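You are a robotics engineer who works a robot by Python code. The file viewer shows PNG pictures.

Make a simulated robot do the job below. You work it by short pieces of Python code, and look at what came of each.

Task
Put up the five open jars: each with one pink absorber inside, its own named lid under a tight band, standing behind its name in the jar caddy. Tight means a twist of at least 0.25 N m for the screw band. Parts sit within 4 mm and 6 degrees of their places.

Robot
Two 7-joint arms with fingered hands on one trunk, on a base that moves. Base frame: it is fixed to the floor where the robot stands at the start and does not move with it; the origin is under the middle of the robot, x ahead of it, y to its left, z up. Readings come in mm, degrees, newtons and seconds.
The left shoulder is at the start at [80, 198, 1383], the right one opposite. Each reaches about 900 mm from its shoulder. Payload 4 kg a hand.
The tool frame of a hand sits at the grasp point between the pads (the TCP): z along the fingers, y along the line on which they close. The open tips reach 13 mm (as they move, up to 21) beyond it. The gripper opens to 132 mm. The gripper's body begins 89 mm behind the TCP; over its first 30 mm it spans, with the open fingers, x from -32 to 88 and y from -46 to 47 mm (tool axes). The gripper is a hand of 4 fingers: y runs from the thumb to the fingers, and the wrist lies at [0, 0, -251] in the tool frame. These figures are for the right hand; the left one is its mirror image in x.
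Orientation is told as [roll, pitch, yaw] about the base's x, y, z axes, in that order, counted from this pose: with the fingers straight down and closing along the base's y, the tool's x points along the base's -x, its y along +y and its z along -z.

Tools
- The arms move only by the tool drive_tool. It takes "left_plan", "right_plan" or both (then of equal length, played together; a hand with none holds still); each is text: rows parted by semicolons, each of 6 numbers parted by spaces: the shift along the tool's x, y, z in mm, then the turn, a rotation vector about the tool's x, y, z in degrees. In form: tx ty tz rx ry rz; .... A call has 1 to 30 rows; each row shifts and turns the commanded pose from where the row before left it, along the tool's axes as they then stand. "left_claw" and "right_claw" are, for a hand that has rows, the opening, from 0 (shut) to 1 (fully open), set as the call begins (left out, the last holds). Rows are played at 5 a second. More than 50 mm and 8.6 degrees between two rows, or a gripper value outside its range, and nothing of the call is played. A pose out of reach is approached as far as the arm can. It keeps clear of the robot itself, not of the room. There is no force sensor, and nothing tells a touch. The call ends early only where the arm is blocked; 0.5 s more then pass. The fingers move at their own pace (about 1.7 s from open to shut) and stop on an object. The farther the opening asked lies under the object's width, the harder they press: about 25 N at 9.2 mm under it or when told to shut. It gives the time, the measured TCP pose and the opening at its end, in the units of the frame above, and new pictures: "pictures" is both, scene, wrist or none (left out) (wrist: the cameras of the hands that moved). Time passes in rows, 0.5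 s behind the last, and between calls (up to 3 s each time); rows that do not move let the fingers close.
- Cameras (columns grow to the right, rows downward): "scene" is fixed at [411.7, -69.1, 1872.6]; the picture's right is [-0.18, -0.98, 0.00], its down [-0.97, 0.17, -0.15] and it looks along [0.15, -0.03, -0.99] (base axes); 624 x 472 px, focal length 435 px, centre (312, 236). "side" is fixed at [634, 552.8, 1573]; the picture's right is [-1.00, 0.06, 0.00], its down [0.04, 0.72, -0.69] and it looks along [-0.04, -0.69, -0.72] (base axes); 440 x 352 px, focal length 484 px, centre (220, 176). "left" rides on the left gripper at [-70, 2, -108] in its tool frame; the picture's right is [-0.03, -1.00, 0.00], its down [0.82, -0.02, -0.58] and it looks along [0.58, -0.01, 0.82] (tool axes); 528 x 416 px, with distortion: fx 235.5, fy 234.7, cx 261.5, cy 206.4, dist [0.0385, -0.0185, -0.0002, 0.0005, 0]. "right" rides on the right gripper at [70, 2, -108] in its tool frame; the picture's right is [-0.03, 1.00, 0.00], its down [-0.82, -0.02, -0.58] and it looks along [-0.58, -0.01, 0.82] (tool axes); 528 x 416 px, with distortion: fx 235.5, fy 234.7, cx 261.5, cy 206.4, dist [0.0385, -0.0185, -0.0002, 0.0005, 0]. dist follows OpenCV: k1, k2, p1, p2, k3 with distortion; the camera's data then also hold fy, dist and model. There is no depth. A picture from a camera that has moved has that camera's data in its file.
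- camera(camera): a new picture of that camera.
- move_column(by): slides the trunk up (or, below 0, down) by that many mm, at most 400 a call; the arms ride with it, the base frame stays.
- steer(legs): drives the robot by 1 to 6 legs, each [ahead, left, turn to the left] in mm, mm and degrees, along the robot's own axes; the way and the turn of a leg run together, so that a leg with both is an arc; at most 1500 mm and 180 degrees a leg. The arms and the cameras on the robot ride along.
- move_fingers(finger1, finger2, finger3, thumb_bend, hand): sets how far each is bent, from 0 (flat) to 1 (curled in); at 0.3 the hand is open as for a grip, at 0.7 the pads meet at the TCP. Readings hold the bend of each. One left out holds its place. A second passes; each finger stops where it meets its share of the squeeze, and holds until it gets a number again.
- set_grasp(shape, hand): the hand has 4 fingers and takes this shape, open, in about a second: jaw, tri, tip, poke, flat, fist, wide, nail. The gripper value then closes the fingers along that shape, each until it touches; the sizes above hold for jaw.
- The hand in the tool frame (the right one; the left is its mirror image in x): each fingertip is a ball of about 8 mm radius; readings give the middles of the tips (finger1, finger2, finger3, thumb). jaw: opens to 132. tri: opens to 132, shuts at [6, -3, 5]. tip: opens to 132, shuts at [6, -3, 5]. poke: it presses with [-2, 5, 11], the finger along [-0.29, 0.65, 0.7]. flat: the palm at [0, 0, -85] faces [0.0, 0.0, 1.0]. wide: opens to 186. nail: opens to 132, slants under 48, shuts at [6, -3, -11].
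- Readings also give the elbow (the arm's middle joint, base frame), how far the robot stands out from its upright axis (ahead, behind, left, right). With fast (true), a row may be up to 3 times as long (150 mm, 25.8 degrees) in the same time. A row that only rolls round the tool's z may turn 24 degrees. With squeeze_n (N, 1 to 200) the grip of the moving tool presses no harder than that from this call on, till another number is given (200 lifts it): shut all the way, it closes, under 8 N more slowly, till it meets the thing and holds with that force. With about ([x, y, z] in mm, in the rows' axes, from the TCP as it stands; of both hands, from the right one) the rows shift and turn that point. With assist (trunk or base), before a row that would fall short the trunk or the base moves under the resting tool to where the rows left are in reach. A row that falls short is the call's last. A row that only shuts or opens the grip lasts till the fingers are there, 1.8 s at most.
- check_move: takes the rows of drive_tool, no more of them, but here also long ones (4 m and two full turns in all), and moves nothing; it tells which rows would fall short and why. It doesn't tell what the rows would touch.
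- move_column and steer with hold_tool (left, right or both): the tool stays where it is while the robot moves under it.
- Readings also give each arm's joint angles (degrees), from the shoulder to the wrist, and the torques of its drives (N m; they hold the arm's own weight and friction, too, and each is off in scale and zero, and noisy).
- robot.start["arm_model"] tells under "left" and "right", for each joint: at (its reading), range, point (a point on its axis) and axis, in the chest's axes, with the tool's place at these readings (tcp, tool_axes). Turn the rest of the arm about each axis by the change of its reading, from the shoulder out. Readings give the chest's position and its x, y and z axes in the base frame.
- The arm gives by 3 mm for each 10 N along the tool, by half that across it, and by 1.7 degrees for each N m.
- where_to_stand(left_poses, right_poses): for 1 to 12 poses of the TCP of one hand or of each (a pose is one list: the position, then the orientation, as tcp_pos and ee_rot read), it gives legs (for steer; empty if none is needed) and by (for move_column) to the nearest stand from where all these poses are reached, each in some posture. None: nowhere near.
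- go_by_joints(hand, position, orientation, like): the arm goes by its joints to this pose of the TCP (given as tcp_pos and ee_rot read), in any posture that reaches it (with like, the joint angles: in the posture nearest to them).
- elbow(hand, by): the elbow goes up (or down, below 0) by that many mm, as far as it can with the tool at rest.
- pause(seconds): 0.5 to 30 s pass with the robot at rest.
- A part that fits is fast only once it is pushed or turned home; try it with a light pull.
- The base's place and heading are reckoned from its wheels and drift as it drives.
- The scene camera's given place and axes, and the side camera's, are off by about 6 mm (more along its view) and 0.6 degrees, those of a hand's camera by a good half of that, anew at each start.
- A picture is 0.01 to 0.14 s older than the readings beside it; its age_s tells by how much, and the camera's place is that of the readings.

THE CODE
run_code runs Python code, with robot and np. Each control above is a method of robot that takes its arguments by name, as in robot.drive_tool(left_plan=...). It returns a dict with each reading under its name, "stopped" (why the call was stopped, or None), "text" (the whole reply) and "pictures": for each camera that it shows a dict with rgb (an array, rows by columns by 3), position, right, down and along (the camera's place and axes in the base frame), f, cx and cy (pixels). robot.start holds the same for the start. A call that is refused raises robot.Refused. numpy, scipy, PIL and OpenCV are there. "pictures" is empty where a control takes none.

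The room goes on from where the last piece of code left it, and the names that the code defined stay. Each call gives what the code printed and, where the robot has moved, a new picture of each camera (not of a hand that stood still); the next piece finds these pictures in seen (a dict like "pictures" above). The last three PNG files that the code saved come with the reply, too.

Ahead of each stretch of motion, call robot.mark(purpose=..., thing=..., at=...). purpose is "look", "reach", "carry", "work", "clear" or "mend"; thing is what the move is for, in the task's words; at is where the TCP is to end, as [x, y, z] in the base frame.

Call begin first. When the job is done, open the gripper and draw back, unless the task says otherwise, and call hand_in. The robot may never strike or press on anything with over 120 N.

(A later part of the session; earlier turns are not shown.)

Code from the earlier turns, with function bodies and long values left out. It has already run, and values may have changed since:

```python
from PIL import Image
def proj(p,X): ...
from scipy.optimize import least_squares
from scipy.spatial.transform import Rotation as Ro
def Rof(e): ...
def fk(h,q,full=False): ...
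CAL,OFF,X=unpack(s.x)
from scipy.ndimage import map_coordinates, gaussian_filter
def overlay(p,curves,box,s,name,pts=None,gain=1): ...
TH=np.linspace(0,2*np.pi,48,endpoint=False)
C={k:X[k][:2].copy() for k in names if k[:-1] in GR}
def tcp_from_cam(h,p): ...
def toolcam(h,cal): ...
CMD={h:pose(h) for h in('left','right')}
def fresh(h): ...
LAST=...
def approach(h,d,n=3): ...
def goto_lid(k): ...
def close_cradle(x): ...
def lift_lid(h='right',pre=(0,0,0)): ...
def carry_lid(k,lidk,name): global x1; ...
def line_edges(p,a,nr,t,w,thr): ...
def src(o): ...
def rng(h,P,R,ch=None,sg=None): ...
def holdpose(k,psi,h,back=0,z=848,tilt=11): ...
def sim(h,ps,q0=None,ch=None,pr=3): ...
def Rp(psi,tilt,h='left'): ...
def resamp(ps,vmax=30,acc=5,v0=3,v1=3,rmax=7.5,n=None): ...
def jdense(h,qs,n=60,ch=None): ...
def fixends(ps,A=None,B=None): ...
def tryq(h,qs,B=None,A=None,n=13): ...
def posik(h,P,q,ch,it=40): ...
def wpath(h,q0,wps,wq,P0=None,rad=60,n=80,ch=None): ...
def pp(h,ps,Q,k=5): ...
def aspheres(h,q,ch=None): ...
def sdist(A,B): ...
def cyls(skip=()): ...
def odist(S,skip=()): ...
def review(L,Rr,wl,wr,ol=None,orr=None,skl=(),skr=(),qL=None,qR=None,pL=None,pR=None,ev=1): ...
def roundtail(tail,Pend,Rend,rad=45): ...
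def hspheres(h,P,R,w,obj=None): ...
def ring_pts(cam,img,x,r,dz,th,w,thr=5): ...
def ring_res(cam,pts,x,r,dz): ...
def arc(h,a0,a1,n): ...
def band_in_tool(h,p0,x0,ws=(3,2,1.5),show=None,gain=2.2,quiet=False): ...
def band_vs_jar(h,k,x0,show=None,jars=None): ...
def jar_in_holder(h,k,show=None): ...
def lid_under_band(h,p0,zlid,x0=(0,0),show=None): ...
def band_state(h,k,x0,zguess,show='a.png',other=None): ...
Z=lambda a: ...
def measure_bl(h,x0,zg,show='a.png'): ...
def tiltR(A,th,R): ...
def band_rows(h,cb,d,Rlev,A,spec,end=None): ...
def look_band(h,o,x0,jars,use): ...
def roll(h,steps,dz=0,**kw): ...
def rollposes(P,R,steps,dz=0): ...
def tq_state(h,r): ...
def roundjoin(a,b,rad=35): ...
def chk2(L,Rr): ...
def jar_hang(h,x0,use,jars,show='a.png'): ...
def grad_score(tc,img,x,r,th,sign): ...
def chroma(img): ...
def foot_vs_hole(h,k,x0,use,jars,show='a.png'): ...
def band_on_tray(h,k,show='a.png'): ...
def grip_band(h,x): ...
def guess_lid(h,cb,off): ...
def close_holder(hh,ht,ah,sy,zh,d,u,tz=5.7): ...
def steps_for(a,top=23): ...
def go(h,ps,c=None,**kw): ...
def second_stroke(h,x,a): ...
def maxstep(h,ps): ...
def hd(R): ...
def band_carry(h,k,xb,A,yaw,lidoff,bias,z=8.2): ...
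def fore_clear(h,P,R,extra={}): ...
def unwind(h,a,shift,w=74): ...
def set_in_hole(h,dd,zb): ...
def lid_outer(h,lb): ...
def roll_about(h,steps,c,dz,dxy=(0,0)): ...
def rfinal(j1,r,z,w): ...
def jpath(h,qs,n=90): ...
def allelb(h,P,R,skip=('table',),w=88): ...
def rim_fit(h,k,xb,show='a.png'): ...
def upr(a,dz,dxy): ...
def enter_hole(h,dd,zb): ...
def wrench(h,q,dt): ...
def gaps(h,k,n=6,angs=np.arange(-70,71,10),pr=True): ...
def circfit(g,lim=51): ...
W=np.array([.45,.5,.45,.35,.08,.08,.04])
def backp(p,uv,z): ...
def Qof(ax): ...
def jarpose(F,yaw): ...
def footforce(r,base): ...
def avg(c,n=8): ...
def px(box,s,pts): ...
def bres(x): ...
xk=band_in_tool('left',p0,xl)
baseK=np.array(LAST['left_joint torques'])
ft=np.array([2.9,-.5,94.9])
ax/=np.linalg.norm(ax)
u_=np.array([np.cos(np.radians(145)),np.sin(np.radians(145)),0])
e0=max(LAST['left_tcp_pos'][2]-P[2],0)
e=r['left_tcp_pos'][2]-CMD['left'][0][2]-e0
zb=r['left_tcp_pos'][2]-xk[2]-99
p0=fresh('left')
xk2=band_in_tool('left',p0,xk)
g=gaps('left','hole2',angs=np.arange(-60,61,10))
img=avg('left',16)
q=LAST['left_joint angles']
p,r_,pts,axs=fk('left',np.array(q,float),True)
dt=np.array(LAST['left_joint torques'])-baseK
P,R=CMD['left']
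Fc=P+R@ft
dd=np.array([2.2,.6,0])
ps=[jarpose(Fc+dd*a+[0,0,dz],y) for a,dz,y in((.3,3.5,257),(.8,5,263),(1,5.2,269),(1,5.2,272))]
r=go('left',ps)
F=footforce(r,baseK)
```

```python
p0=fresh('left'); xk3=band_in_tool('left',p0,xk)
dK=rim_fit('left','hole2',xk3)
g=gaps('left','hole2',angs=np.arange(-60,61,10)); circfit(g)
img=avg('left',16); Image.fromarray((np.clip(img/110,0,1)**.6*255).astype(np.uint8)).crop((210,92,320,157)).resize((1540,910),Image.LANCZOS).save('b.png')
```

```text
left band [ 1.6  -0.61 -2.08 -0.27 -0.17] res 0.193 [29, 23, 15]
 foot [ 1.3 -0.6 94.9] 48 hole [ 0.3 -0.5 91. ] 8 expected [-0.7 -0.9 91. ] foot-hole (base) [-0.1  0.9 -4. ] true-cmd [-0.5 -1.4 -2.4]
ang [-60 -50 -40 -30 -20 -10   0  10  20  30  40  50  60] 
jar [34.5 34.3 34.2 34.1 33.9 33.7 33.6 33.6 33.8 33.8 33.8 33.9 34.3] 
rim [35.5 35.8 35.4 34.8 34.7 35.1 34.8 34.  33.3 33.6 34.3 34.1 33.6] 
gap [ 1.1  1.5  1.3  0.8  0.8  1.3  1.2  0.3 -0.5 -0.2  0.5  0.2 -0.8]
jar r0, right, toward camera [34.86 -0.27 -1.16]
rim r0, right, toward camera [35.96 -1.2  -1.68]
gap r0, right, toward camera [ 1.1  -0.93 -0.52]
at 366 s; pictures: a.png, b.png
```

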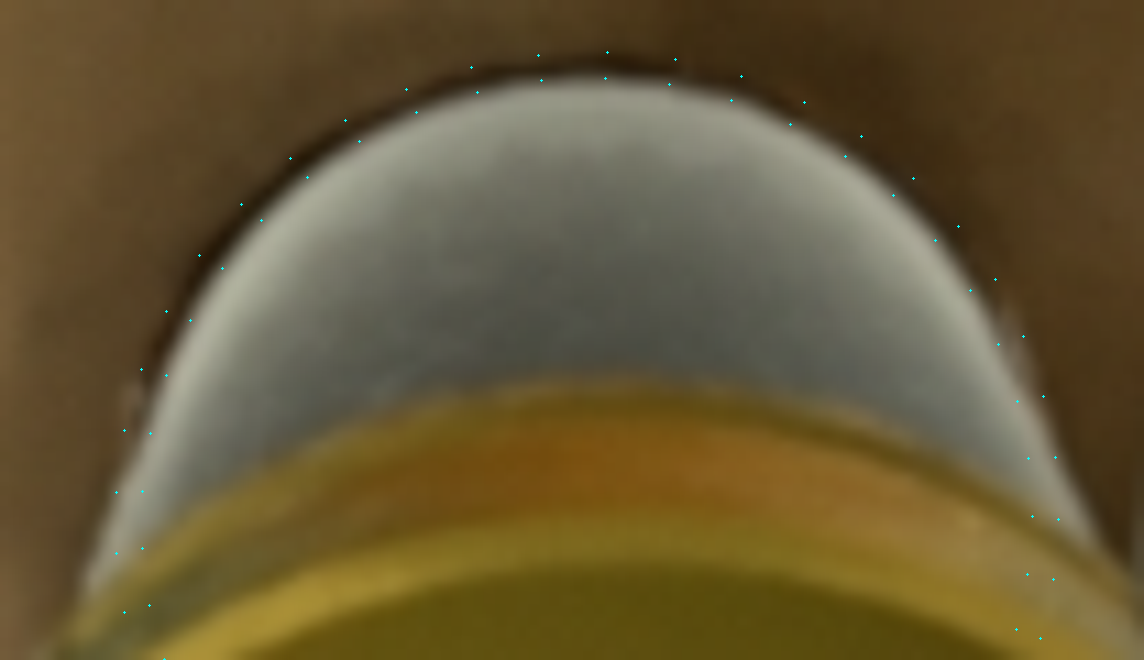

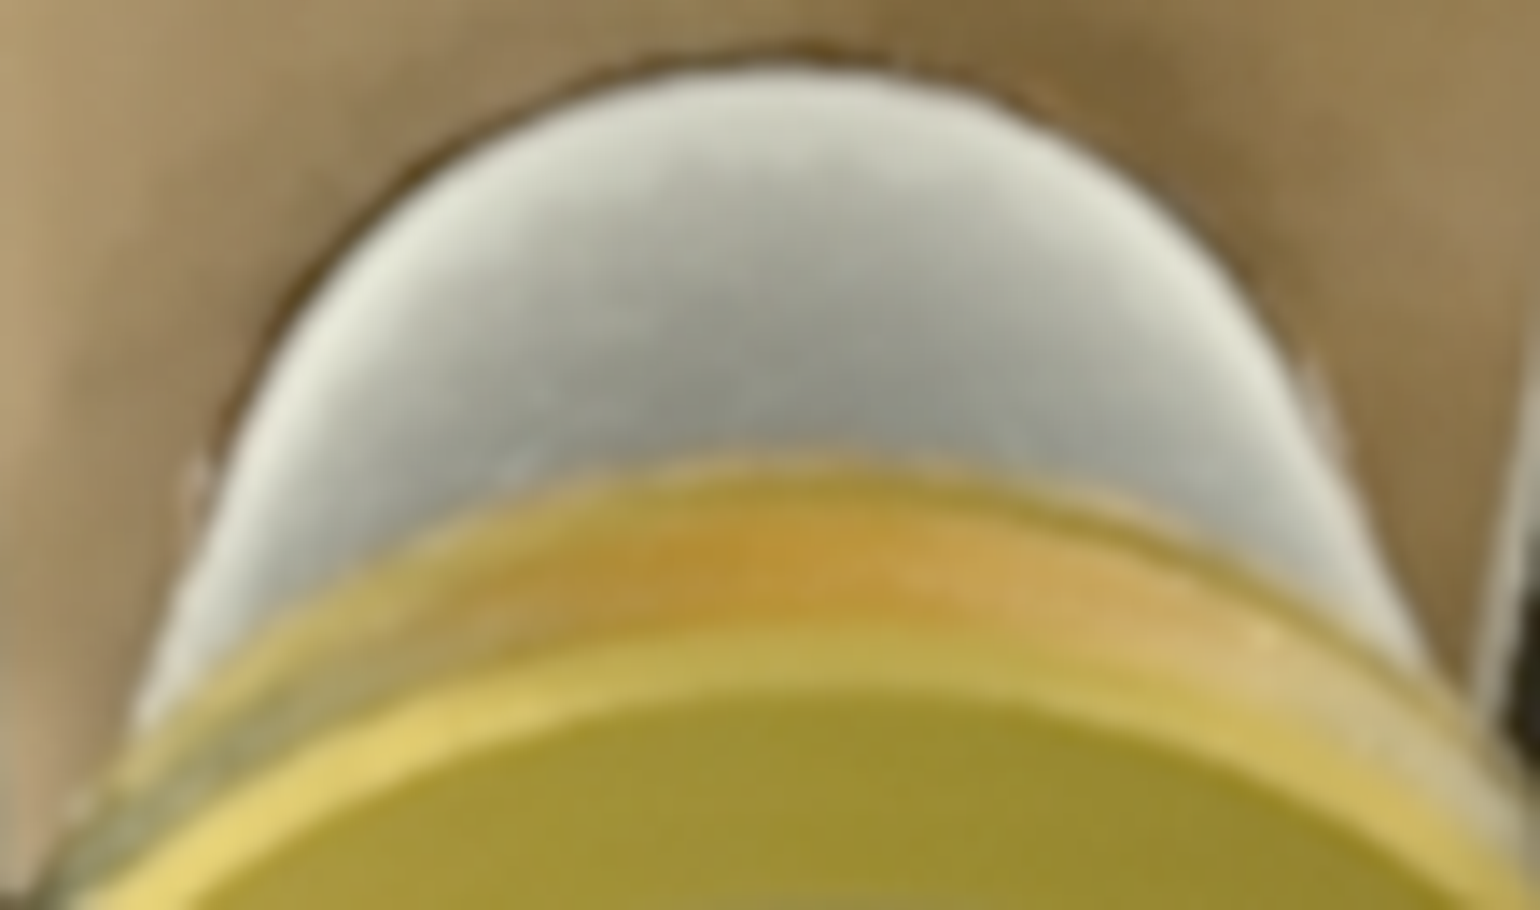

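```python
IMG_K1=avg('left',8)
def label_angle(img,xb):
    tc=toolcam('left',CAL); Rx=Ro.from_rotvec(np.radians([xb[3],xb[4],0])); gx,gy=np.meshgrid(np.arange(-24,24.01,.3),np.arange(-24,24.01,.3))
    X=xb[:3]+Rx.apply(np.c_[gx.ravel(),gy.ravel(),2.3+0*gx.ravel()]); v=map_coordinates(img.mean(2),proj(tc,X)[:,::-1].T,order=1).reshape(gx.shape)
    m=np.hypot(gx,gy)<23; w=np.clip(v-np.percentile(v[m],60),0,None)*m; best=[]
    for a in np.arange(0,180,.5):
        t=gx*np.cos(np.radians(a))+gy*np.sin(np.radians(a)); h_=np.bincount(((t[m]+25)/.6).astype(int),w[m]); best.append((np.sum(np.diff(np.convolve(h_,[1,2,1]))**2),a))
    return max(best)[1]
print('label now',label_angle(IMG_K1,xk3))
P,R=CMD['left']; Fc=P+R@ft
ps=[jarpose(Fc,y) for y in(268,262,258,256)]
robot.mark(purpose='mend',thing='screw band of the black beans jar, to tighten it again',at=ps[-1][0].round().tolist())
r=go('left',ps); F=footforce(r,baseK); tq_state('left',r)
```

```text
label now 125.0
t 367.8 stopped None chest [195.6, -158.1, 1310.6]
  left [463.8, -145.6, 928.7] [0.2, -0.7, -103.2] err [0.1, -1.1, -0.7] [-0.07, -0.18, 0.8] w 58.1 
    q [-43.6, -55.5, 82.5, 88.4, 65.1, -153.1, 95.2] tq [-0.57, 4.3, 9.99, 7.51, 0.23, -0.6, -0.84] 
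    tips [[-18.5, 36.5, 5.4], [18.6, 37.2, 5.0], [18.6, -38.1, 5.1], [-18.4, -36.9, 5.0]]
force on foot [ 2.3 -2.  -2.4] res [ -1.6   1.8   0.8  -2.    1.4  -1.7 -15.1]
  j7 95.2 tq7 -0.84 lag 0.8 z 928.7 w 58.1 tips x [-18.5, 18.6, 18.6, -18.4] | holder [-0.05, 7.02, 11.19, 8.65, 0.74, 0.27, 0.03] (38, 8)
at 368 s; pictures: scene, left, side
```

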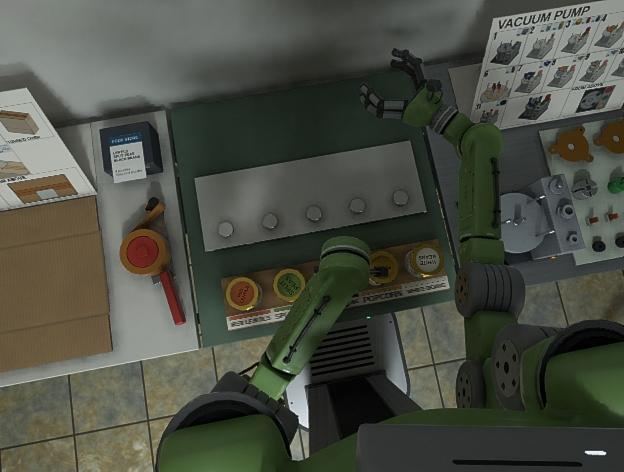

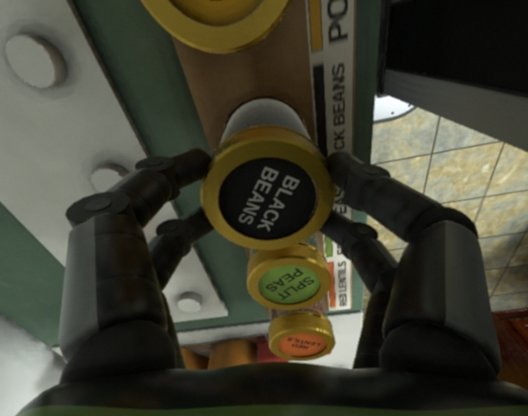

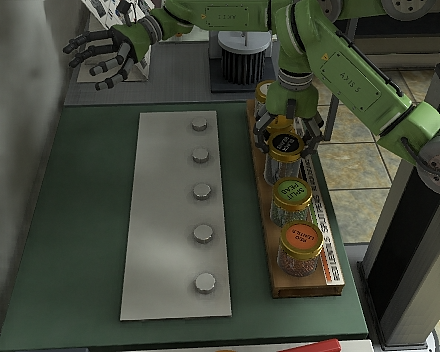

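```python
IMG_K2=avg('left',8); xk4=band_in_tool('left',fresh('left'),xk3); print('label',label_angle(IMG_K2,xk4))
dK=rim_fit('left','hole2',xk4)
```

```text
left band [ 1.23 -0.6  -2.51 -0.54  0.02] res 0.153 [28, 24, 15]
label 112.5
 foot [ 2.3 -0.1 94.5] 52 hole [ 1.4  0.  93. ] 11 expected [ 1.4 -0.2 93. ] foot-hole (base) [ 0.   0.8 -1.5] true-cmd [-0.8 -2.3 -0.4]
at 368 s; pictures: a.png
```

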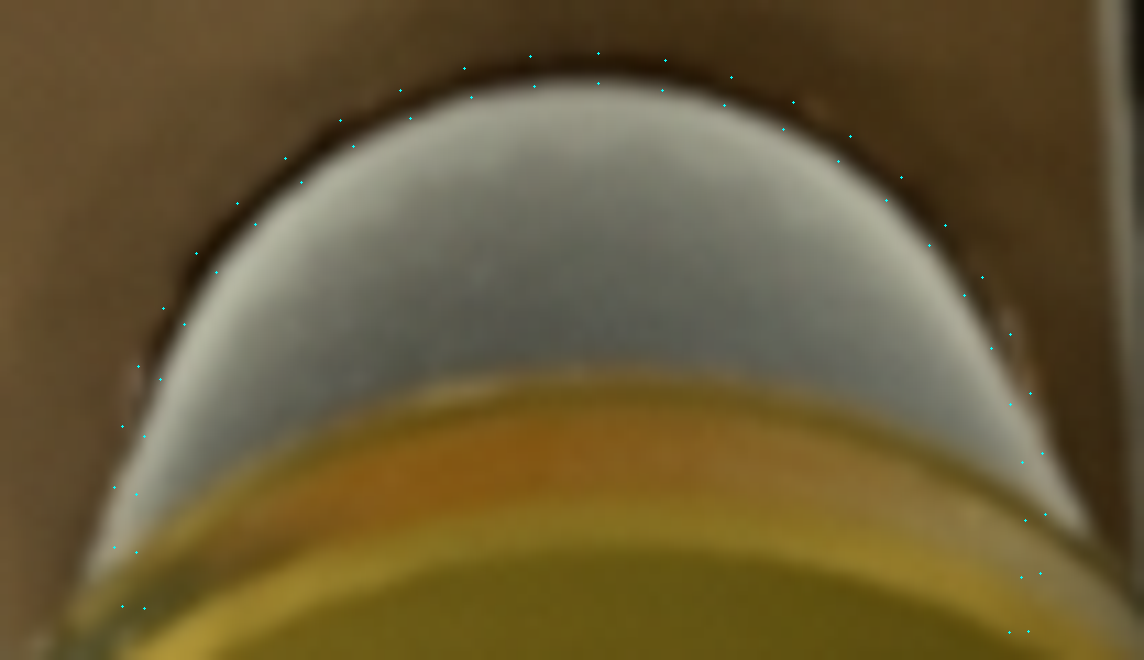

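```python
P,R=CMD['left']; Fc=P+R@ft; dd=np.array([.2,-2.0,-.4])
ps=[jarpose(Fc+dd*a,y) for a,y in((.6,256.6),(1,256.9))]
robot.mark(purpose='mend',thing='black beans jar, binding in the mouth of its caddy hole',at=ps[-1][0].round().tolist())
r=go('left',ps); F=footforce(r,baseK); tq_state('left',r)
```

```text
t 368.7 stopped None chest [194.2, -158.7, 1310.7]
  left [464.0, -146.4, 930.2] [0.2, -0.8, -103.0] err [0.1, 0.1, 1.2] [-0.17, -0.16, 0.1] w 58.1 
    q [-43.8, -55.5, 82.7, 88.1, 64.9, -152.9, 95.6] tq [-0.95, 3.98, 9.43, 8.01, 0.56, -0.12, -0.74] 
    tips [[-18.5, 36.5, 5.4], [18.6, 37.2, 5.0], [18.6, -38.1, 5.1], [-18.4, -36.9, 5.0]]
force on foot [ 2.5 -0.5 -1.3] res [ -1.8   0.8  -0.2  -0.3   0.9  -1.1 -12.6]
  j7 95.6 tq7 -0.74 lag 0.1 z 930.2 w 58.1 tips x [-18.5, 18.6, 18.6, -18.4] | holder [-0.13, 7.01, 11.14, 8.66, 0.72, 0.28, 0.08] (38, 8)
at 369 s; pictures: scene, side
```

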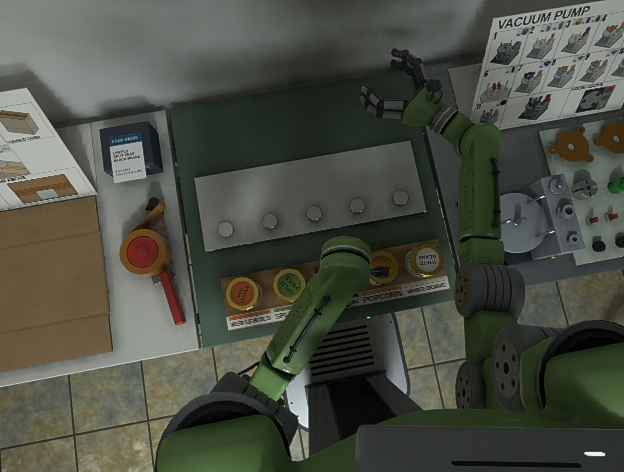

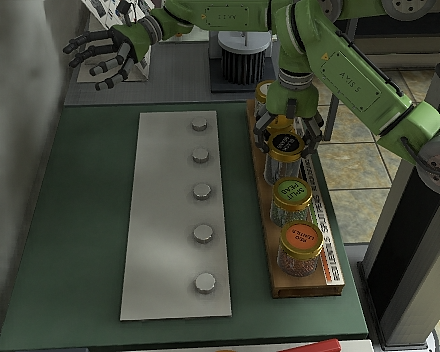

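```python
P,R=CMD['left']; Fc=P+R@ft; dd=np.array([1.1,-.2,0])
ps=[jarpose(Fc+dd*a,y) for a,y in((.6,259),(1,260.7))]
r=go('left',ps); F=footforce(r,baseK); tq_state('left',r)
```

```text
t 369.6 stopped None chest [193.7, -159.0, 1310.7]
  left [464.2, -146.3, 929.2] [-0.2, -0.9, -100.3] err [-0.9, 0.4, 0.2] [-0.19, 0.24, -1.0] w 58.2 
    q [-43.5, -55.8, 83.8, 86.9, 64.7, -152.4, 97.7] tq [0.76, 4.84, 10.15, 7.36, -0.09, -0.1, -0.13] 
    tips [[-18.5, 36.5, 5.4], [18.6, 37.2, 5.0], [18.6, -38.1, 5.1], [-18.0, -36.5, 5.2]]
force on foot [-1.4  0.6  2. ] res [ 0.9  0.9  1.3 -1.9  0.2 -0.1  3.2]
  j7 97.7 tq7 -0.13 lag -1.0 z 929.2 w 58.2 tips x [-18.5, 18.6, 18.6, -18.0] | holder [0.02, 6.97, 11.3, 8.59, 0.71, 0.27, 0.09] (38, 8)
at 370 s; pictures: scene, side
```

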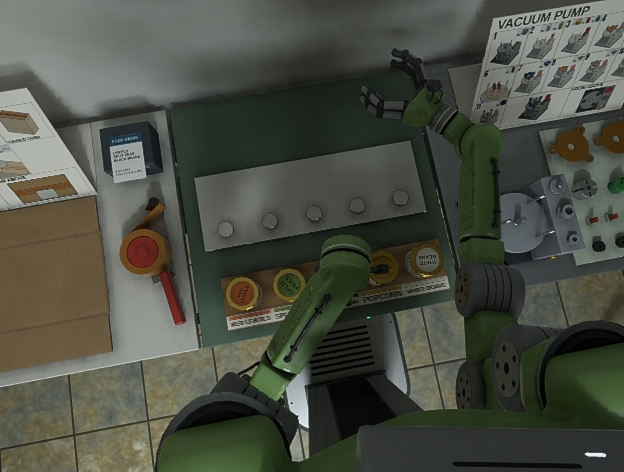

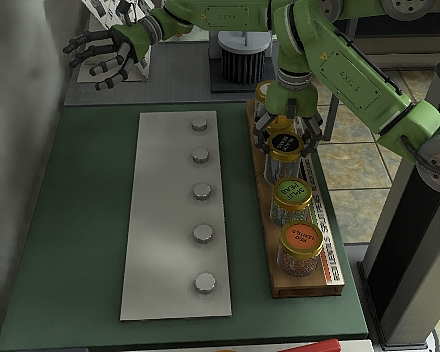

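```python
IMG_K3=avg('left',8); xk5=band_in_tool('left',fresh('left'),xk4); print('label',label_angle(IMG_K3,xk5))
dK=rim_fit('left','hole2',xk5)
```

```text
left band [ 1.79 -0.66 -1.55 -0.53  1.39] res 0.16 [30, 26, 14]
label 114.5
 foot [ 3.2 -0.4 95.4] 51 hole [ 2.2 -0.4 92.8] 10 expected [-0.4 -0.4 92.8] foot-hole (base) [ 0.1  0.9 -2.6] true-cmd [-1.5 -1.2 -0.1]
at 370 s; pictures: a.png
```

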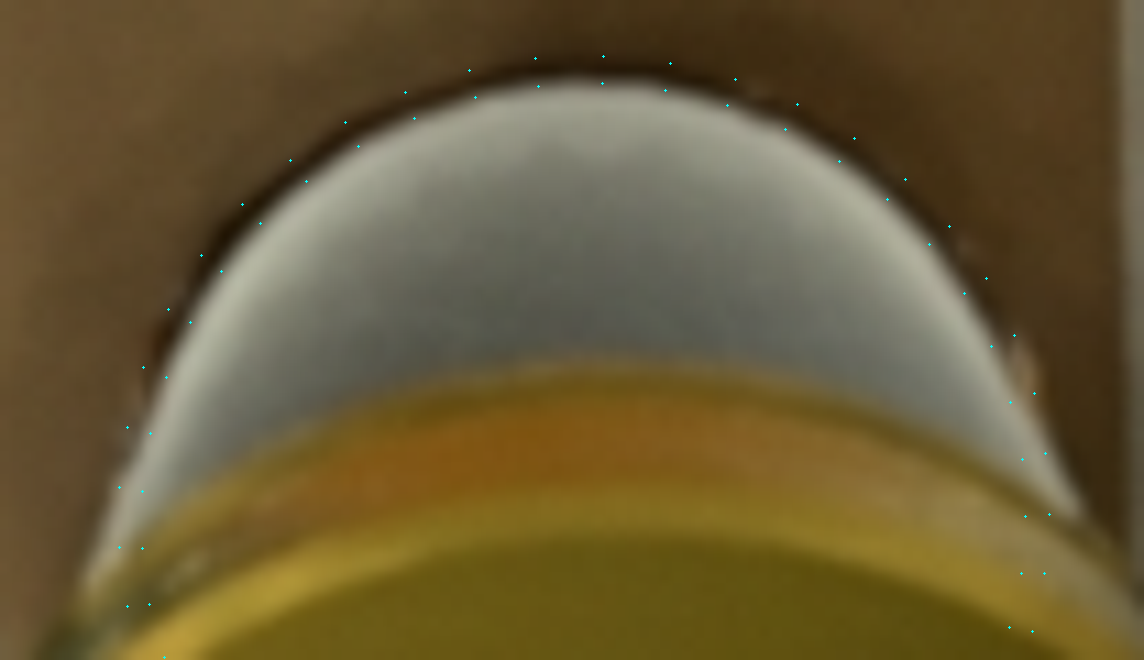

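```python
P,R=CMD['left']; Fc=P+R@ft; dd=np.array([-.5,.2,0])
ps=[jarpose(Fc+dd*a+[0,0,-z],y) for a,z,y in((.7,1.2,260.2),(1,2.8,260),(1,4.2,260))]
robot.mark(purpose='work',thing='black beans jar, pressed into its caddy hole',at=ps[-1][0].round().tolist())
r=go('left',ps); F=footforce(r,baseK); tq_state('left',r)
```

```text
t 370.7 stopped None chest [193.1, -157.5, 1311.9]
  left [463.2, -146.2, 928.0] [-0.1, -1.0, -100.5] err [-1.4, 0.3, 3.2] [-0.3, 0.16, -0.5] w 58.2 
    q [-43.5, -55.6, 83.1, 87.4, 64.4, -151.9, 96.9] tq [-0.21, 2.56, 6.61, 4.97, -0.13, -0.13, -0.18] 
    tips [[-17.6, 36.1, 5.1], [18.6, 37.2, 5.0], [18.6, -38.1, 5.1], [-18.0, -36.5, 5.2]]
force on foot [-1.4  0.5 10.5] res [-1.2  0.8  1.1 -1.6 -0.1 -0.2  1.9]
  j7 96.9 tq7 -0.18 lag -0.5 z 928.0 w 58.2 tips x [-17.6, 18.6, 18.6, -18.0] | holder [-0.03, 6.93, 11.45, 8.6, 0.7, 0.26, 0.06] (38, 8)
at 371 s; pictures: scene, side
```

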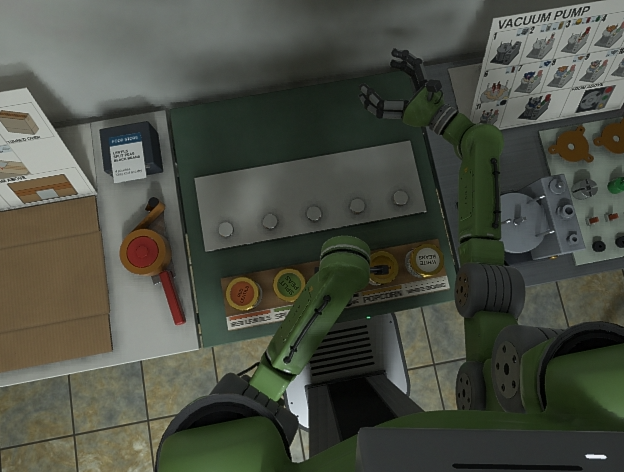

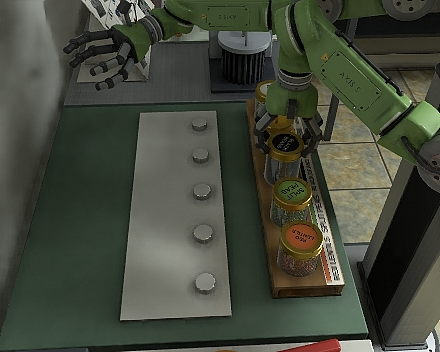

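```python
P,R=CMD['left']; Fc=P+R@ft; dd=np.array([-1.3,.8,0])
ps=[jarpose(Fc+dd*z/7+[0,0,-z],260) for z in(1.5,3.5,5.5,7)]
robot.mark(purpose='work',thing='black beans jar, pressed into its caddy hole',at=ps[-1][0].round().tolist())
r=go('left',ps,squeeze_n=24); F=footforce(r,baseK); tq_state('left',r)
```

```text
t 371.8 stopped None chest [193.1, -159.5, 1310.5]
  left [463.9, -147.4, 927.5] [0.3, -1.1, -100.4] err [0.6, -1.7, 9.7] [-0.47, -0.21, -0.4] w 57.9 
    q [-43.3, -55.5, 82.4, 88.0, 63.9, -151.3, 96.3] tq [0.36, -1.11, 2.4, 2.02, -0.43, -0.49, -0.18] 
    tips [[-17.6, 36.1, 5.1], [17.8, 36.0, 4.1], [18.6, -38.1, 5.1], [-18.0, -36.5, 5.2]]
force on foot [-1.3 -0.8 20.2] res [-0.5 -0.4  1.3 -1.1 -0.2  0.2  1.9]
  j7 96.3 tq7 -0.18 lag -0.4 z 927.5 w 57.9 tips x [-17.6, 17.8, 18.6, -18.0] | holder [-0.02, 7.31, 11.19, 8.55, 0.73, 0.26, 0.06] (38, 8)
at 372 s; pictures: scene, side
```

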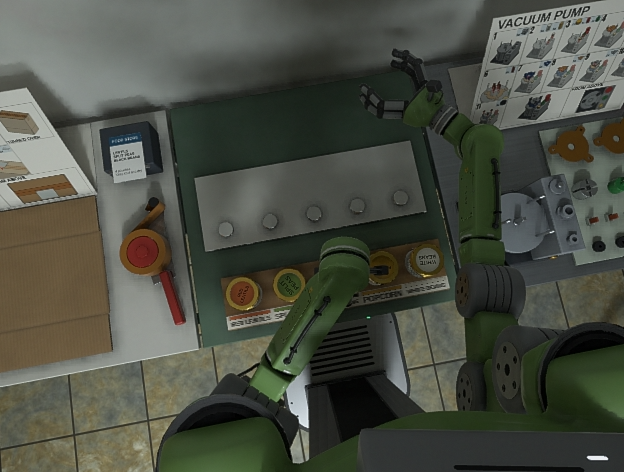

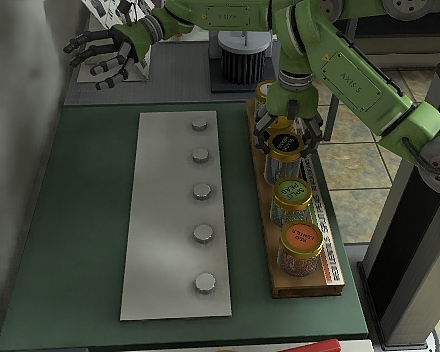

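```python
IMG_K4=avg('left',12); xk6=band_in_tool('left',fresh('left'),xk5); print('label',label_angle(IMG_K4,xk6))
dK=rim_fit('left','hole2',xk6)
q=LAST['left_joint angles']; p,r_,pts,axs=fk('left',np.array(q,float),True); dt=np.array(LAST['left_joint torques'])-baseK
for a in list(range(0,360,45))+[None]:
    X=p+r_@np.array([3,0,95.])+(35.5*np.array([np.cos(np.radians(a)),np.sin(np.radians(a)),0]) if a is not None else 0); Jm=np.cross(axs,(X-pts)/1000)[:6]
    F=np.linalg.lstsq(Jm/W[:6,None],-dt[:6]/W[:6],rcond=None)[0]; Mt=np.cross((X-p)/1000,F); print(a,round(float(np.sum(((Jm@F+dt[:6])/W[:6])**2)),1),F.round(1),'moment at grip (tool)',(r_.T@Mt).round(2))
iS=avg('side',12); Image.fromarray((np.clip(iS/150,0,1)**.75*255).astype(np.uint8)).crop((250,120,330,230)).resize((960,1320),Image.LANCZOS).save('b.png')
Image.fromarray((np.clip(IMG_K4/110,0,1)**.6*255).astype(np.uint8)).crop((195,85,345,375)).resize((750,1450),Image.LANCZOS).save('c.png')
```

```text
left band [ 1.36 -0.66 -3.26 -0.54  1.62] res 0.168 [29, 26, 15]
label 114.0
 foot [ 4.1 -0.4 93.7] 51 hole [ 3.1 -0.4 90.7] 9 expected [ 3.3 -0.  90.7] foot-hole (base) [ 0.2  0.9 -3. ] true-cmd [-0.4 -2.3  9. ]
0 4.0 [-3.  -0.9 19.9] moment at grip (tool) [-0.44  0.01  0.04]
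45 5.6 [-2.7 -2.1 20.2] moment at grip (tool) [-0.2   0.36 -0.01]
90 5.7 [-1.6 -2.6 20.7] moment at grip (tool) [ 0.23  0.48 -0.06]
135 4.9 [-0.2 -1.9 20.9] moment at grip (tool) [ 0.59  0.26 -0.06]
180 4.3 [ 0.5 -0.5 20.7] moment at grip (tool) [ 0.66 -0.15 -0.03]
225 3.6 [ 0.1  0.8 20.4] moment at grip (tool) [ 0.41 -0.5   0.01]
270 2.5 [-1.1  1.3 20.1] moment at grip (tool) [-0.01 -0.58  0.04]
315 2.5 [-2.4  0.5 19.9] moment at grip (tool) [-0.35 -0.37  0.05]
None 3.2 [-1.3 -0.6 20.4] moment at grip (tool) [ 0.11 -0.06 -0.  ]
at 372 s; pictures: a.png, b.png, c.png
```

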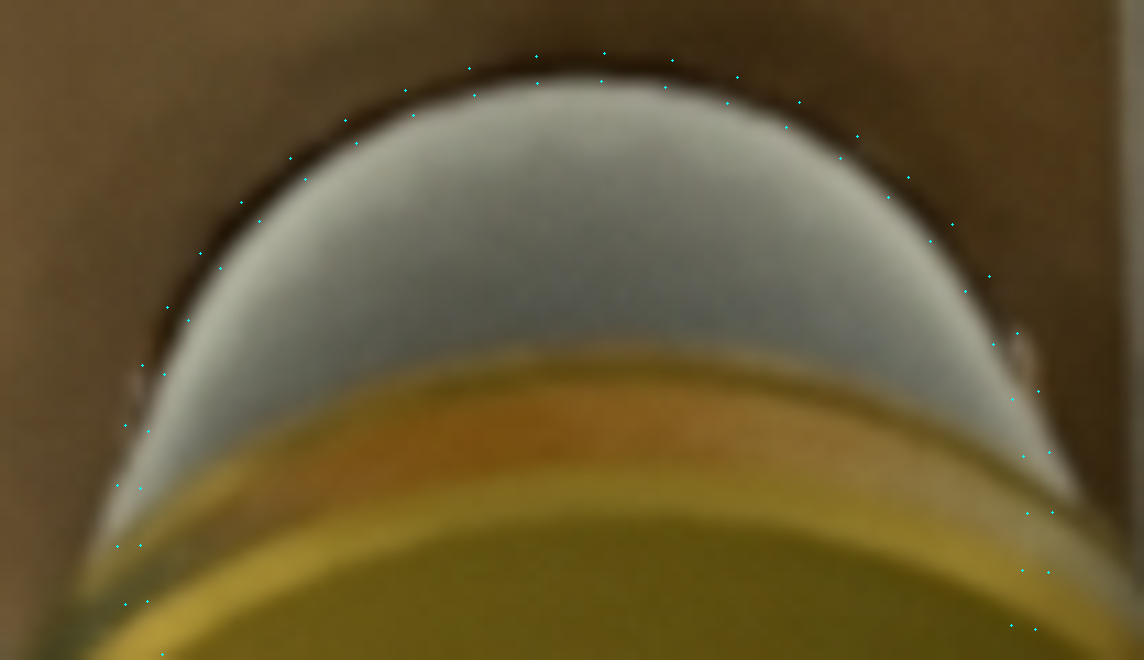

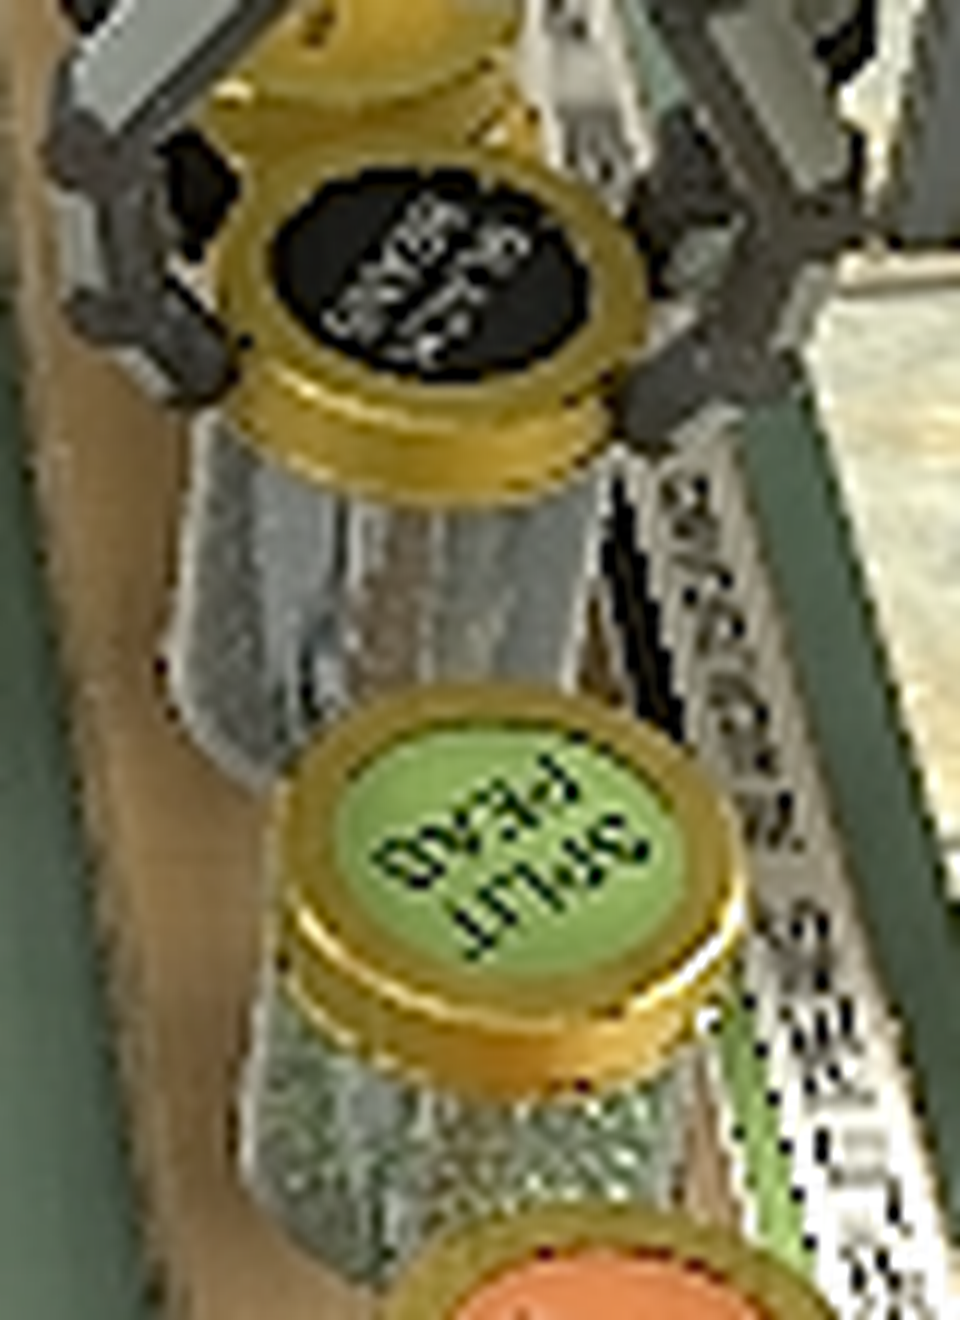

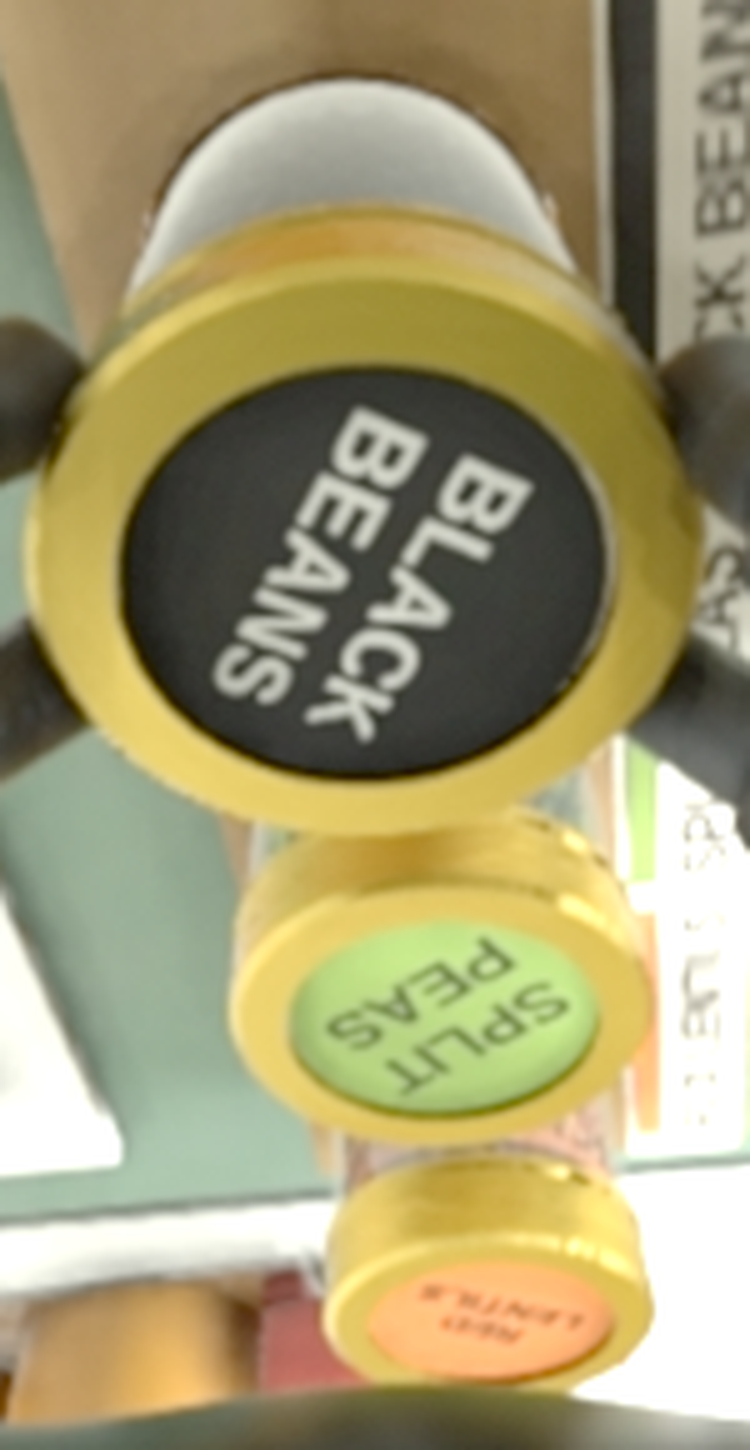

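```python
P,R=CMD['left']; Fc=P+R@ft
ps=[jarpose(Fc,y) for y in(258,255,252.5,251)]
robot.mark(purpose='work',thing='black beans jar, twisted into its caddy hole',at=ps[-1][0].round().tolist())
r=go('left',ps); F=footforce(r,baseK); tq_state('left',r)
```

```text
t 373.1 stopped None chest [193.1, -159.3, 1310.4]
  left [462.3, -147.9, 926.7] [0.5, -1.0, -107.8] err [-0.7, -2.2, 8.9] [-0.46, -0.37, 1.21] w 57.9 
    q [-43.4, -54.8, 81.4, 88.7, 64.6, -152.3, 89.9] tq [-0.44, -0.91, 2.14, 0.84, -0.07, -1.15, -1.44] 
    tips [[-17.6, 36.1, 5.1], [17.8, 36.0, 4.1], [18.5, -38.6, 3.3], [-18.7, -36.7, 4.9]]
force on foot [ 1.8 -3.3 18. ] res [ -2.1   2.5   1.9  -3.6   2.7  -3.  -30.1]
  j7 89.9 tq7 -1.44 lag 1.2 z 926.7 w 57.9 tips x [-17.6, 17.8, 18.5, -18.7] | holder [-0.08, 7.18, 11.19, 8.65, 0.71, 0.25, 0.03] (38, 8)
at 373 s; pictures: scene, left, side
```

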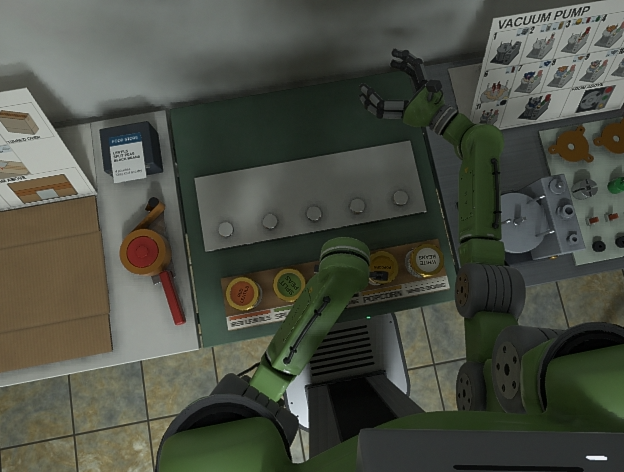

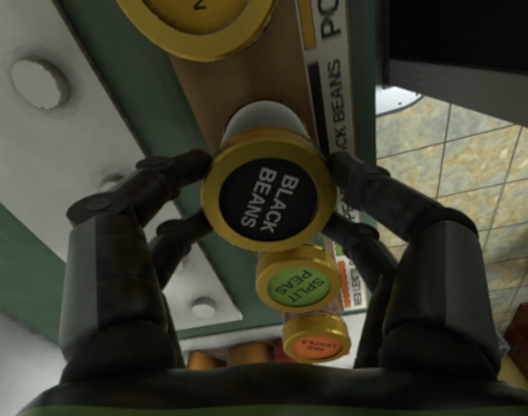

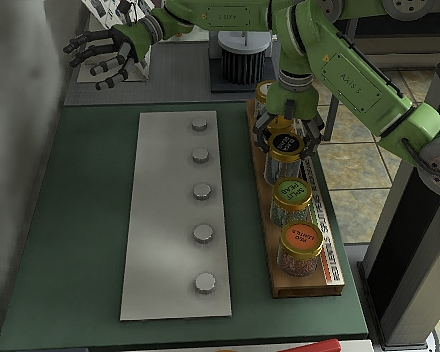

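```python
IMG_K5=avg('left',8); xk7=band_in_tool('left',fresh('left'),xk6); print('label',label_angle(IMG_K5,xk7))
dK=rim_fit('left','hole2',xk7)
```

```text
left band [ 1.21 -0.95 -3.65 -0.65  1.36] res 0.185 [30, 26, 14]
label 108.0
 foot [ 3.6 -0.6 93.3] 50 hole [ 2.6 -0.4 90.4] 9 expected [ 1.8 -0.2 90.4] foot-hole (base) [ 0.1  0.9 -2.9] true-cmd [-0.5 -2.1  8.7]
at 373 s; pictures: a.png
```

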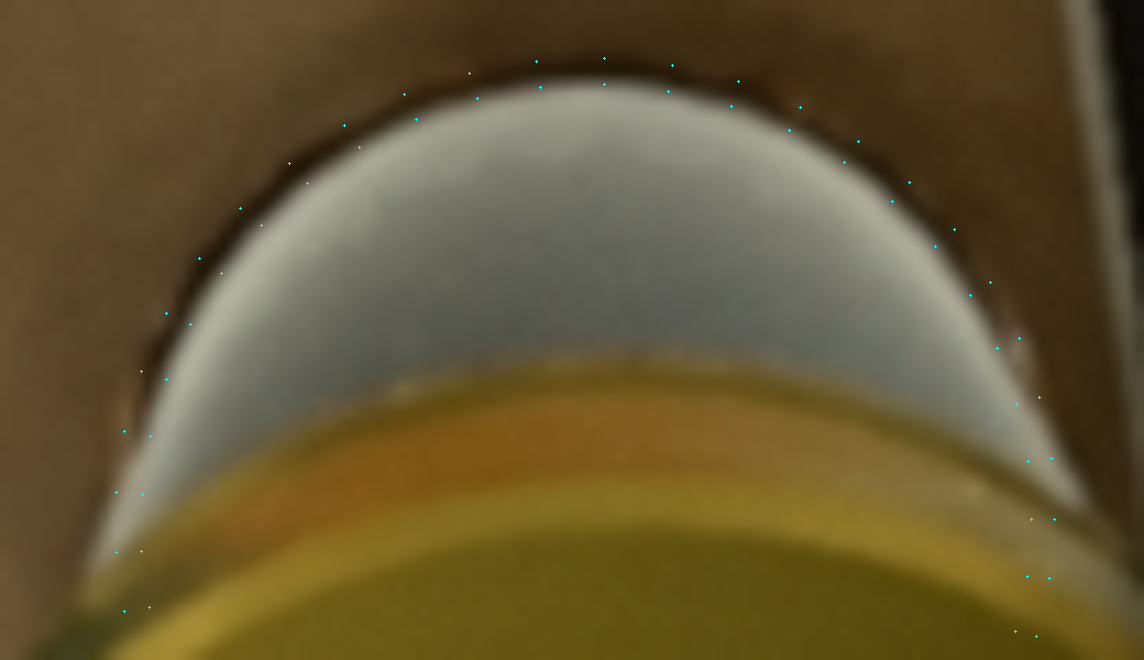

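```python
P,R=CMD['left']; Fc=P+R@ft; dd=np.array([1.2,-.8,0])
ps=[jarpose(Fc+dd*a+[0,0,z],y) for a,z,y in((.4,5,254),(.9,10,256.8),(1,13.5,256.8),(1,15.7,256.8))]
robot.mark(purpose='mend',thing='black beans jar, stuck in the mouth of its caddy hole',at=ps[-1][0].round().tolist())
r=go('left',ps); F=footforce(r,baseK); tq_state('left',r)
```

```text
t 374.3 stopped None chest [196.0, -158.7, 1310.6]
  left [464.5, -147.5, 933.4] [0.1, -1.0, -103.7] err [0.1, -1.0, -0.1] [-0.34, -0.02, -0.5] w 57.9 
    q [-43.3, -56.8, 85.2, 86.7, 64.7, -152.4, 94.2] tq [-0.09, 3.85, 10.86, 7.91, 0.08, -0.12, -0.22] 
    tips [[-17.6, 36.1, 5.1], [17.8, 36.0, 4.1], [17.9, -38.5, 4.8], [-18.7, -36.7, 4.9]]
force on foot [ 0.3 -0.2 -0.8] res [-0.6 -0.9  1.9 -1.4 -0.3  0.2  0.7]
  j7 94.2 tq7 -0.22 lag -0.5 z 933.4 w 57.9 tips x [-17.6, 17.8, 17.9, -18.7] | holder [-0.11, 7.31, 11.09, 8.75, 0.72, 0.28, 0.06] (38, 8)
at 374 s; pictures: scene, left, side
```

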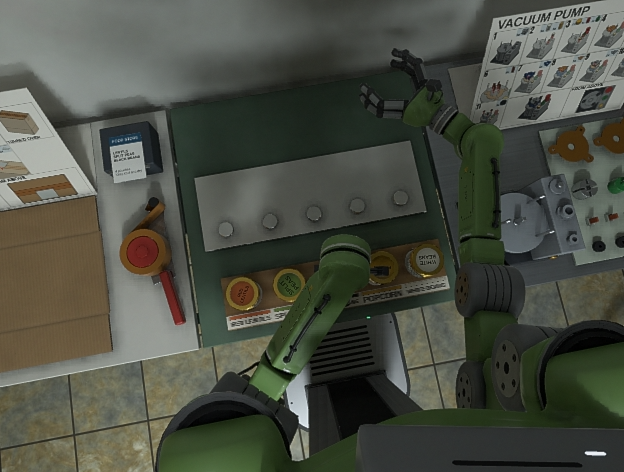

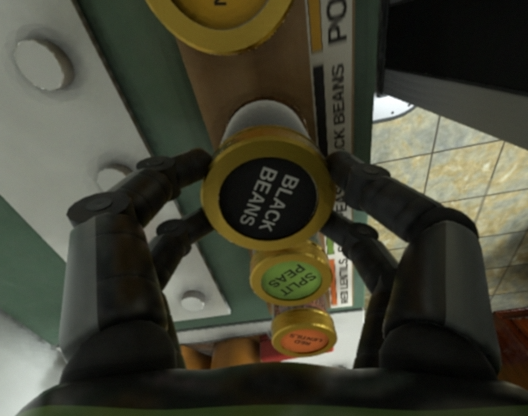

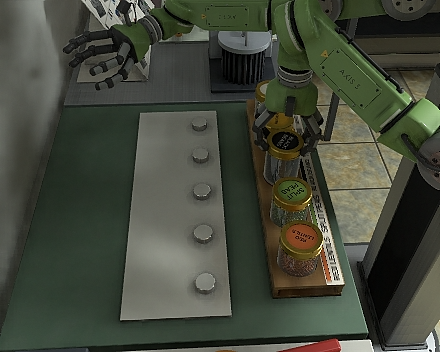

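```python
IMG_K6=avg('left',8); xk8=band_in_tool('left',fresh('left'),xk5); print('label',label_angle(IMG_K6,xk8))
dK=rim_fit('left','hole2',xk8)
g=gaps('left','hole2',angs=np.arange(-60,61,10)); circfit(g)
```

```text
left band [ 1.12 -0.84 -2.9  -0.3   0.79] res 0.146 [28, 25, 15]
label 110.0
 foot [ 3.4 -0.6 94.1] 48 hole [ 3.  -0.9 98.3] 9 expected [ 1.2 -0.9 98.3] foot-hole (base) [0.4 0.4 4.1] true-cmd [-0.8 -1.7  0.8]
ang [-60 -50 -40 -30 -20 -10   0  10  20  30  40  50  60] 
jar [34.1 33.5 33.1 32.7 32.3 32.2 32.1 32.2 32.2 32.5 32.6 33.1 33.7] 
rim [35.2 34.8 34.5 33.8 33.3 33.1 33.4 32.6 31.9 32.7 33.5 33.4 33.2] 
gap [ 1.1  1.3  1.4  1.2  1.   0.8  1.2  0.4 -0.3  0.2  0.9  0.3 -0.5]
jar r0, right, toward camera [35.34 -0.29 -3.22]
rim r0, right, toward camera [36.75 -1.03 -3.98]
gap r0, right, toward camera [ 1.41 -0.74 -0.76]
at 374 s; pictures: a.png
```

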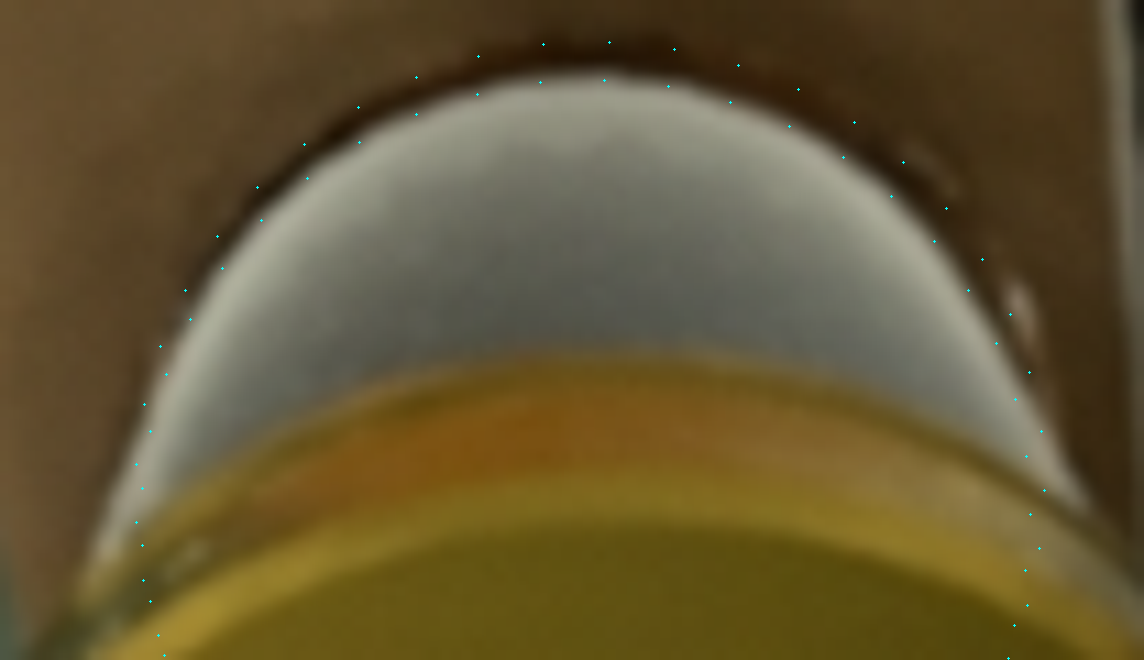

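```python
p0=fresh('left'); P_,Rm=tcp_from_cam('left',p0); tc=toolcam('left',CAL)
def neigh(img,Rm,zt,show=None):
    """zt: height of the TCP; returns Y, G centres in tool frame"""
    n=Rm.T@np.array([0,0,-1.]); tl=np.degrees([-n[1],n[0]]); out={}; cur=[]; pts=[]
    for k,hole,arcs in(('Y','hole3',[(26.64,0,-60,60,24),(34.85,-.33,-65,65,28)]),('G','hole1',[(26.64,0,110,250,24),(34.85,-.33,-75,75,28)])):
        g=np.r_[C[hole]-C['hole2'],908-zt]; xy=g[:2].copy(); f=lambda xy:np.r_[Rm.T@np.r_[xy,g[2]],tl]
        for w in(7,4,2,1.5):
            E=[ring_pts(tc,img,f(xy),r_,dz,np.radians(np.linspace(a0,a1,n_)),w,3) for r_,dz,a0,a1,n_ in arcs]; E=[e[(e[:,1]>3)] for e in E]
            s=least_squares(lambda y:np.concatenate([ring_res(tc,e,f(y),a[0],a[1]) for e,a in zip(E,arcs)]),xy,loss='soft_l1',f_scale=.2); xy=s.x
        out[k]=xy; out[k+'res']=[np.round(np.median(ring_res(tc,e,f(xy),a[0],a[1])),2) for e,a in zip(E,arcs)]; pts+=E
        x=f(xy); cur+=[x[:3]+Ro.from_rotvec(np.radians([*tl,0])).apply(np.c_[a[0]*np.cos(TH),a[0]*np.sin(TH),0*TH+a[1]]) for a in arcs]
    if show: t=dict(tc); t['rgb']=img; overlay(t,cur,(150,0,370,330),4,show,np.concatenate(pts),2.4)
    return out
def footfit(img,xb):
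    zf=xb[2]+97; g=xb[:2]+97*np.radians([xb[4],-xb[3]])*.5
    b=max((grad_score(tc,img[...,2:3],np.array([dx,dy,zf,0,0]),35.2,arc('left',-65,65,40),1).mean(),dx,dy) for dx in g[0]+np.arange(-3,3.1,.1) for dy in g[1]+np.arange(-3,3.1,.1)); return np.array([b[1],b[2],zf])
for name,img,xb_,e,zt in(('free now',IMG_K6,xk8,(0.1,-1.0,-103.7),933.6),('stuck ccw',IMG_K1,xk3,(-.1,-.9,-88),928.6),('stuck cw',IMG_K2,xk4,(.2,-.7,-103.2),928.4),('stuck 0',IMG_K3,xk5,(-.2,-.9,-100.3),929.2),('stuck 20N',IMG_K4,xk6,(.3,-1.1,-100.4),927.4),('stuck 1.2',IMG_K5,xk7,(.5,-1,-107.8),926.9)):
    R_=Rof(e); o=neigh(img,R_,zt,'a.png' if name=='free now' else None); f_=(R_@footfit(img,xb_))[:2]; t_=(R_@xb_[:3])[:2]
    dr=o['G']-o['Y']; L=np.linalg.norm(dr); dr/=L; c=o['Y']+dr*105.05
    print(name,'Y',o['Y'].round(1),o['Yres'],'G',o['G'].round(1),o['Gres'],'spacing',L.round(1),'| foot-centre',(f_-c).round(2),'top-centre',(t_-c).round(2))
```

```text
free now Y [  -0.5 -103. ] [np.float64(0.01), np.float64(-0.01)] G [ 4.  95.9] [np.float64(0.15), np.float64(0.27)] spacing 198.9 | foot-centre [-1.89 -0.37] top-centre [-2.41 -0.73]
stuck ccw Y [   0.3 -104.5] [np.float64(0.04), np.float64(-0.05)] G [ -0.2 103.7] [np.float64(-0.18), np.float64(-0.4)] spacing 208.2 | foot-centre [-0.89 -0.7 ] top-centre [-0.71  1.08]
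stuck cw Y [   1.4 -103.9] [np.float64(-0.08), np.float64(0.12)] G [ 3.2 95.3] [np.float64(0.24), np.float64(0.26)] spacing 199.2 | foot-centre [-1.91 -0.23] top-centre [-2.63  0.22]
stuck 0 Y [   0.4 -102.8] [np.float64(-0.07), np.float64(0.11)] G [-0.8 97.1] [np.float64(-0.28), np.float64(-0.3)] spacing 199.9 | foot-centre [-0.21 -0.56] top-centre [-0.07 -0.33]
stuck 20N Y [   1.6 -102.5] [np.float64(-0.04), np.float64(0.01)] G [-3.7 98.5] [np.float64(-0.14), np.float64(-0.19)] spacing 201.1 | foot-centre [ 1.68 -0.19] top-centre [ 0.76 -0.95]
stuck 1.2 Y [   1.5 -103.1] [np.float64(-0.06), np.float64(0.04)] G [-3.2 97.8] [np.float64(0.03), np.float64(-0.02)] spacing 200.9 | foot-centre [ 1.84 -0.31] top-centre [ 0.44 -0.44]
at 374 s; pictures: a.png
```

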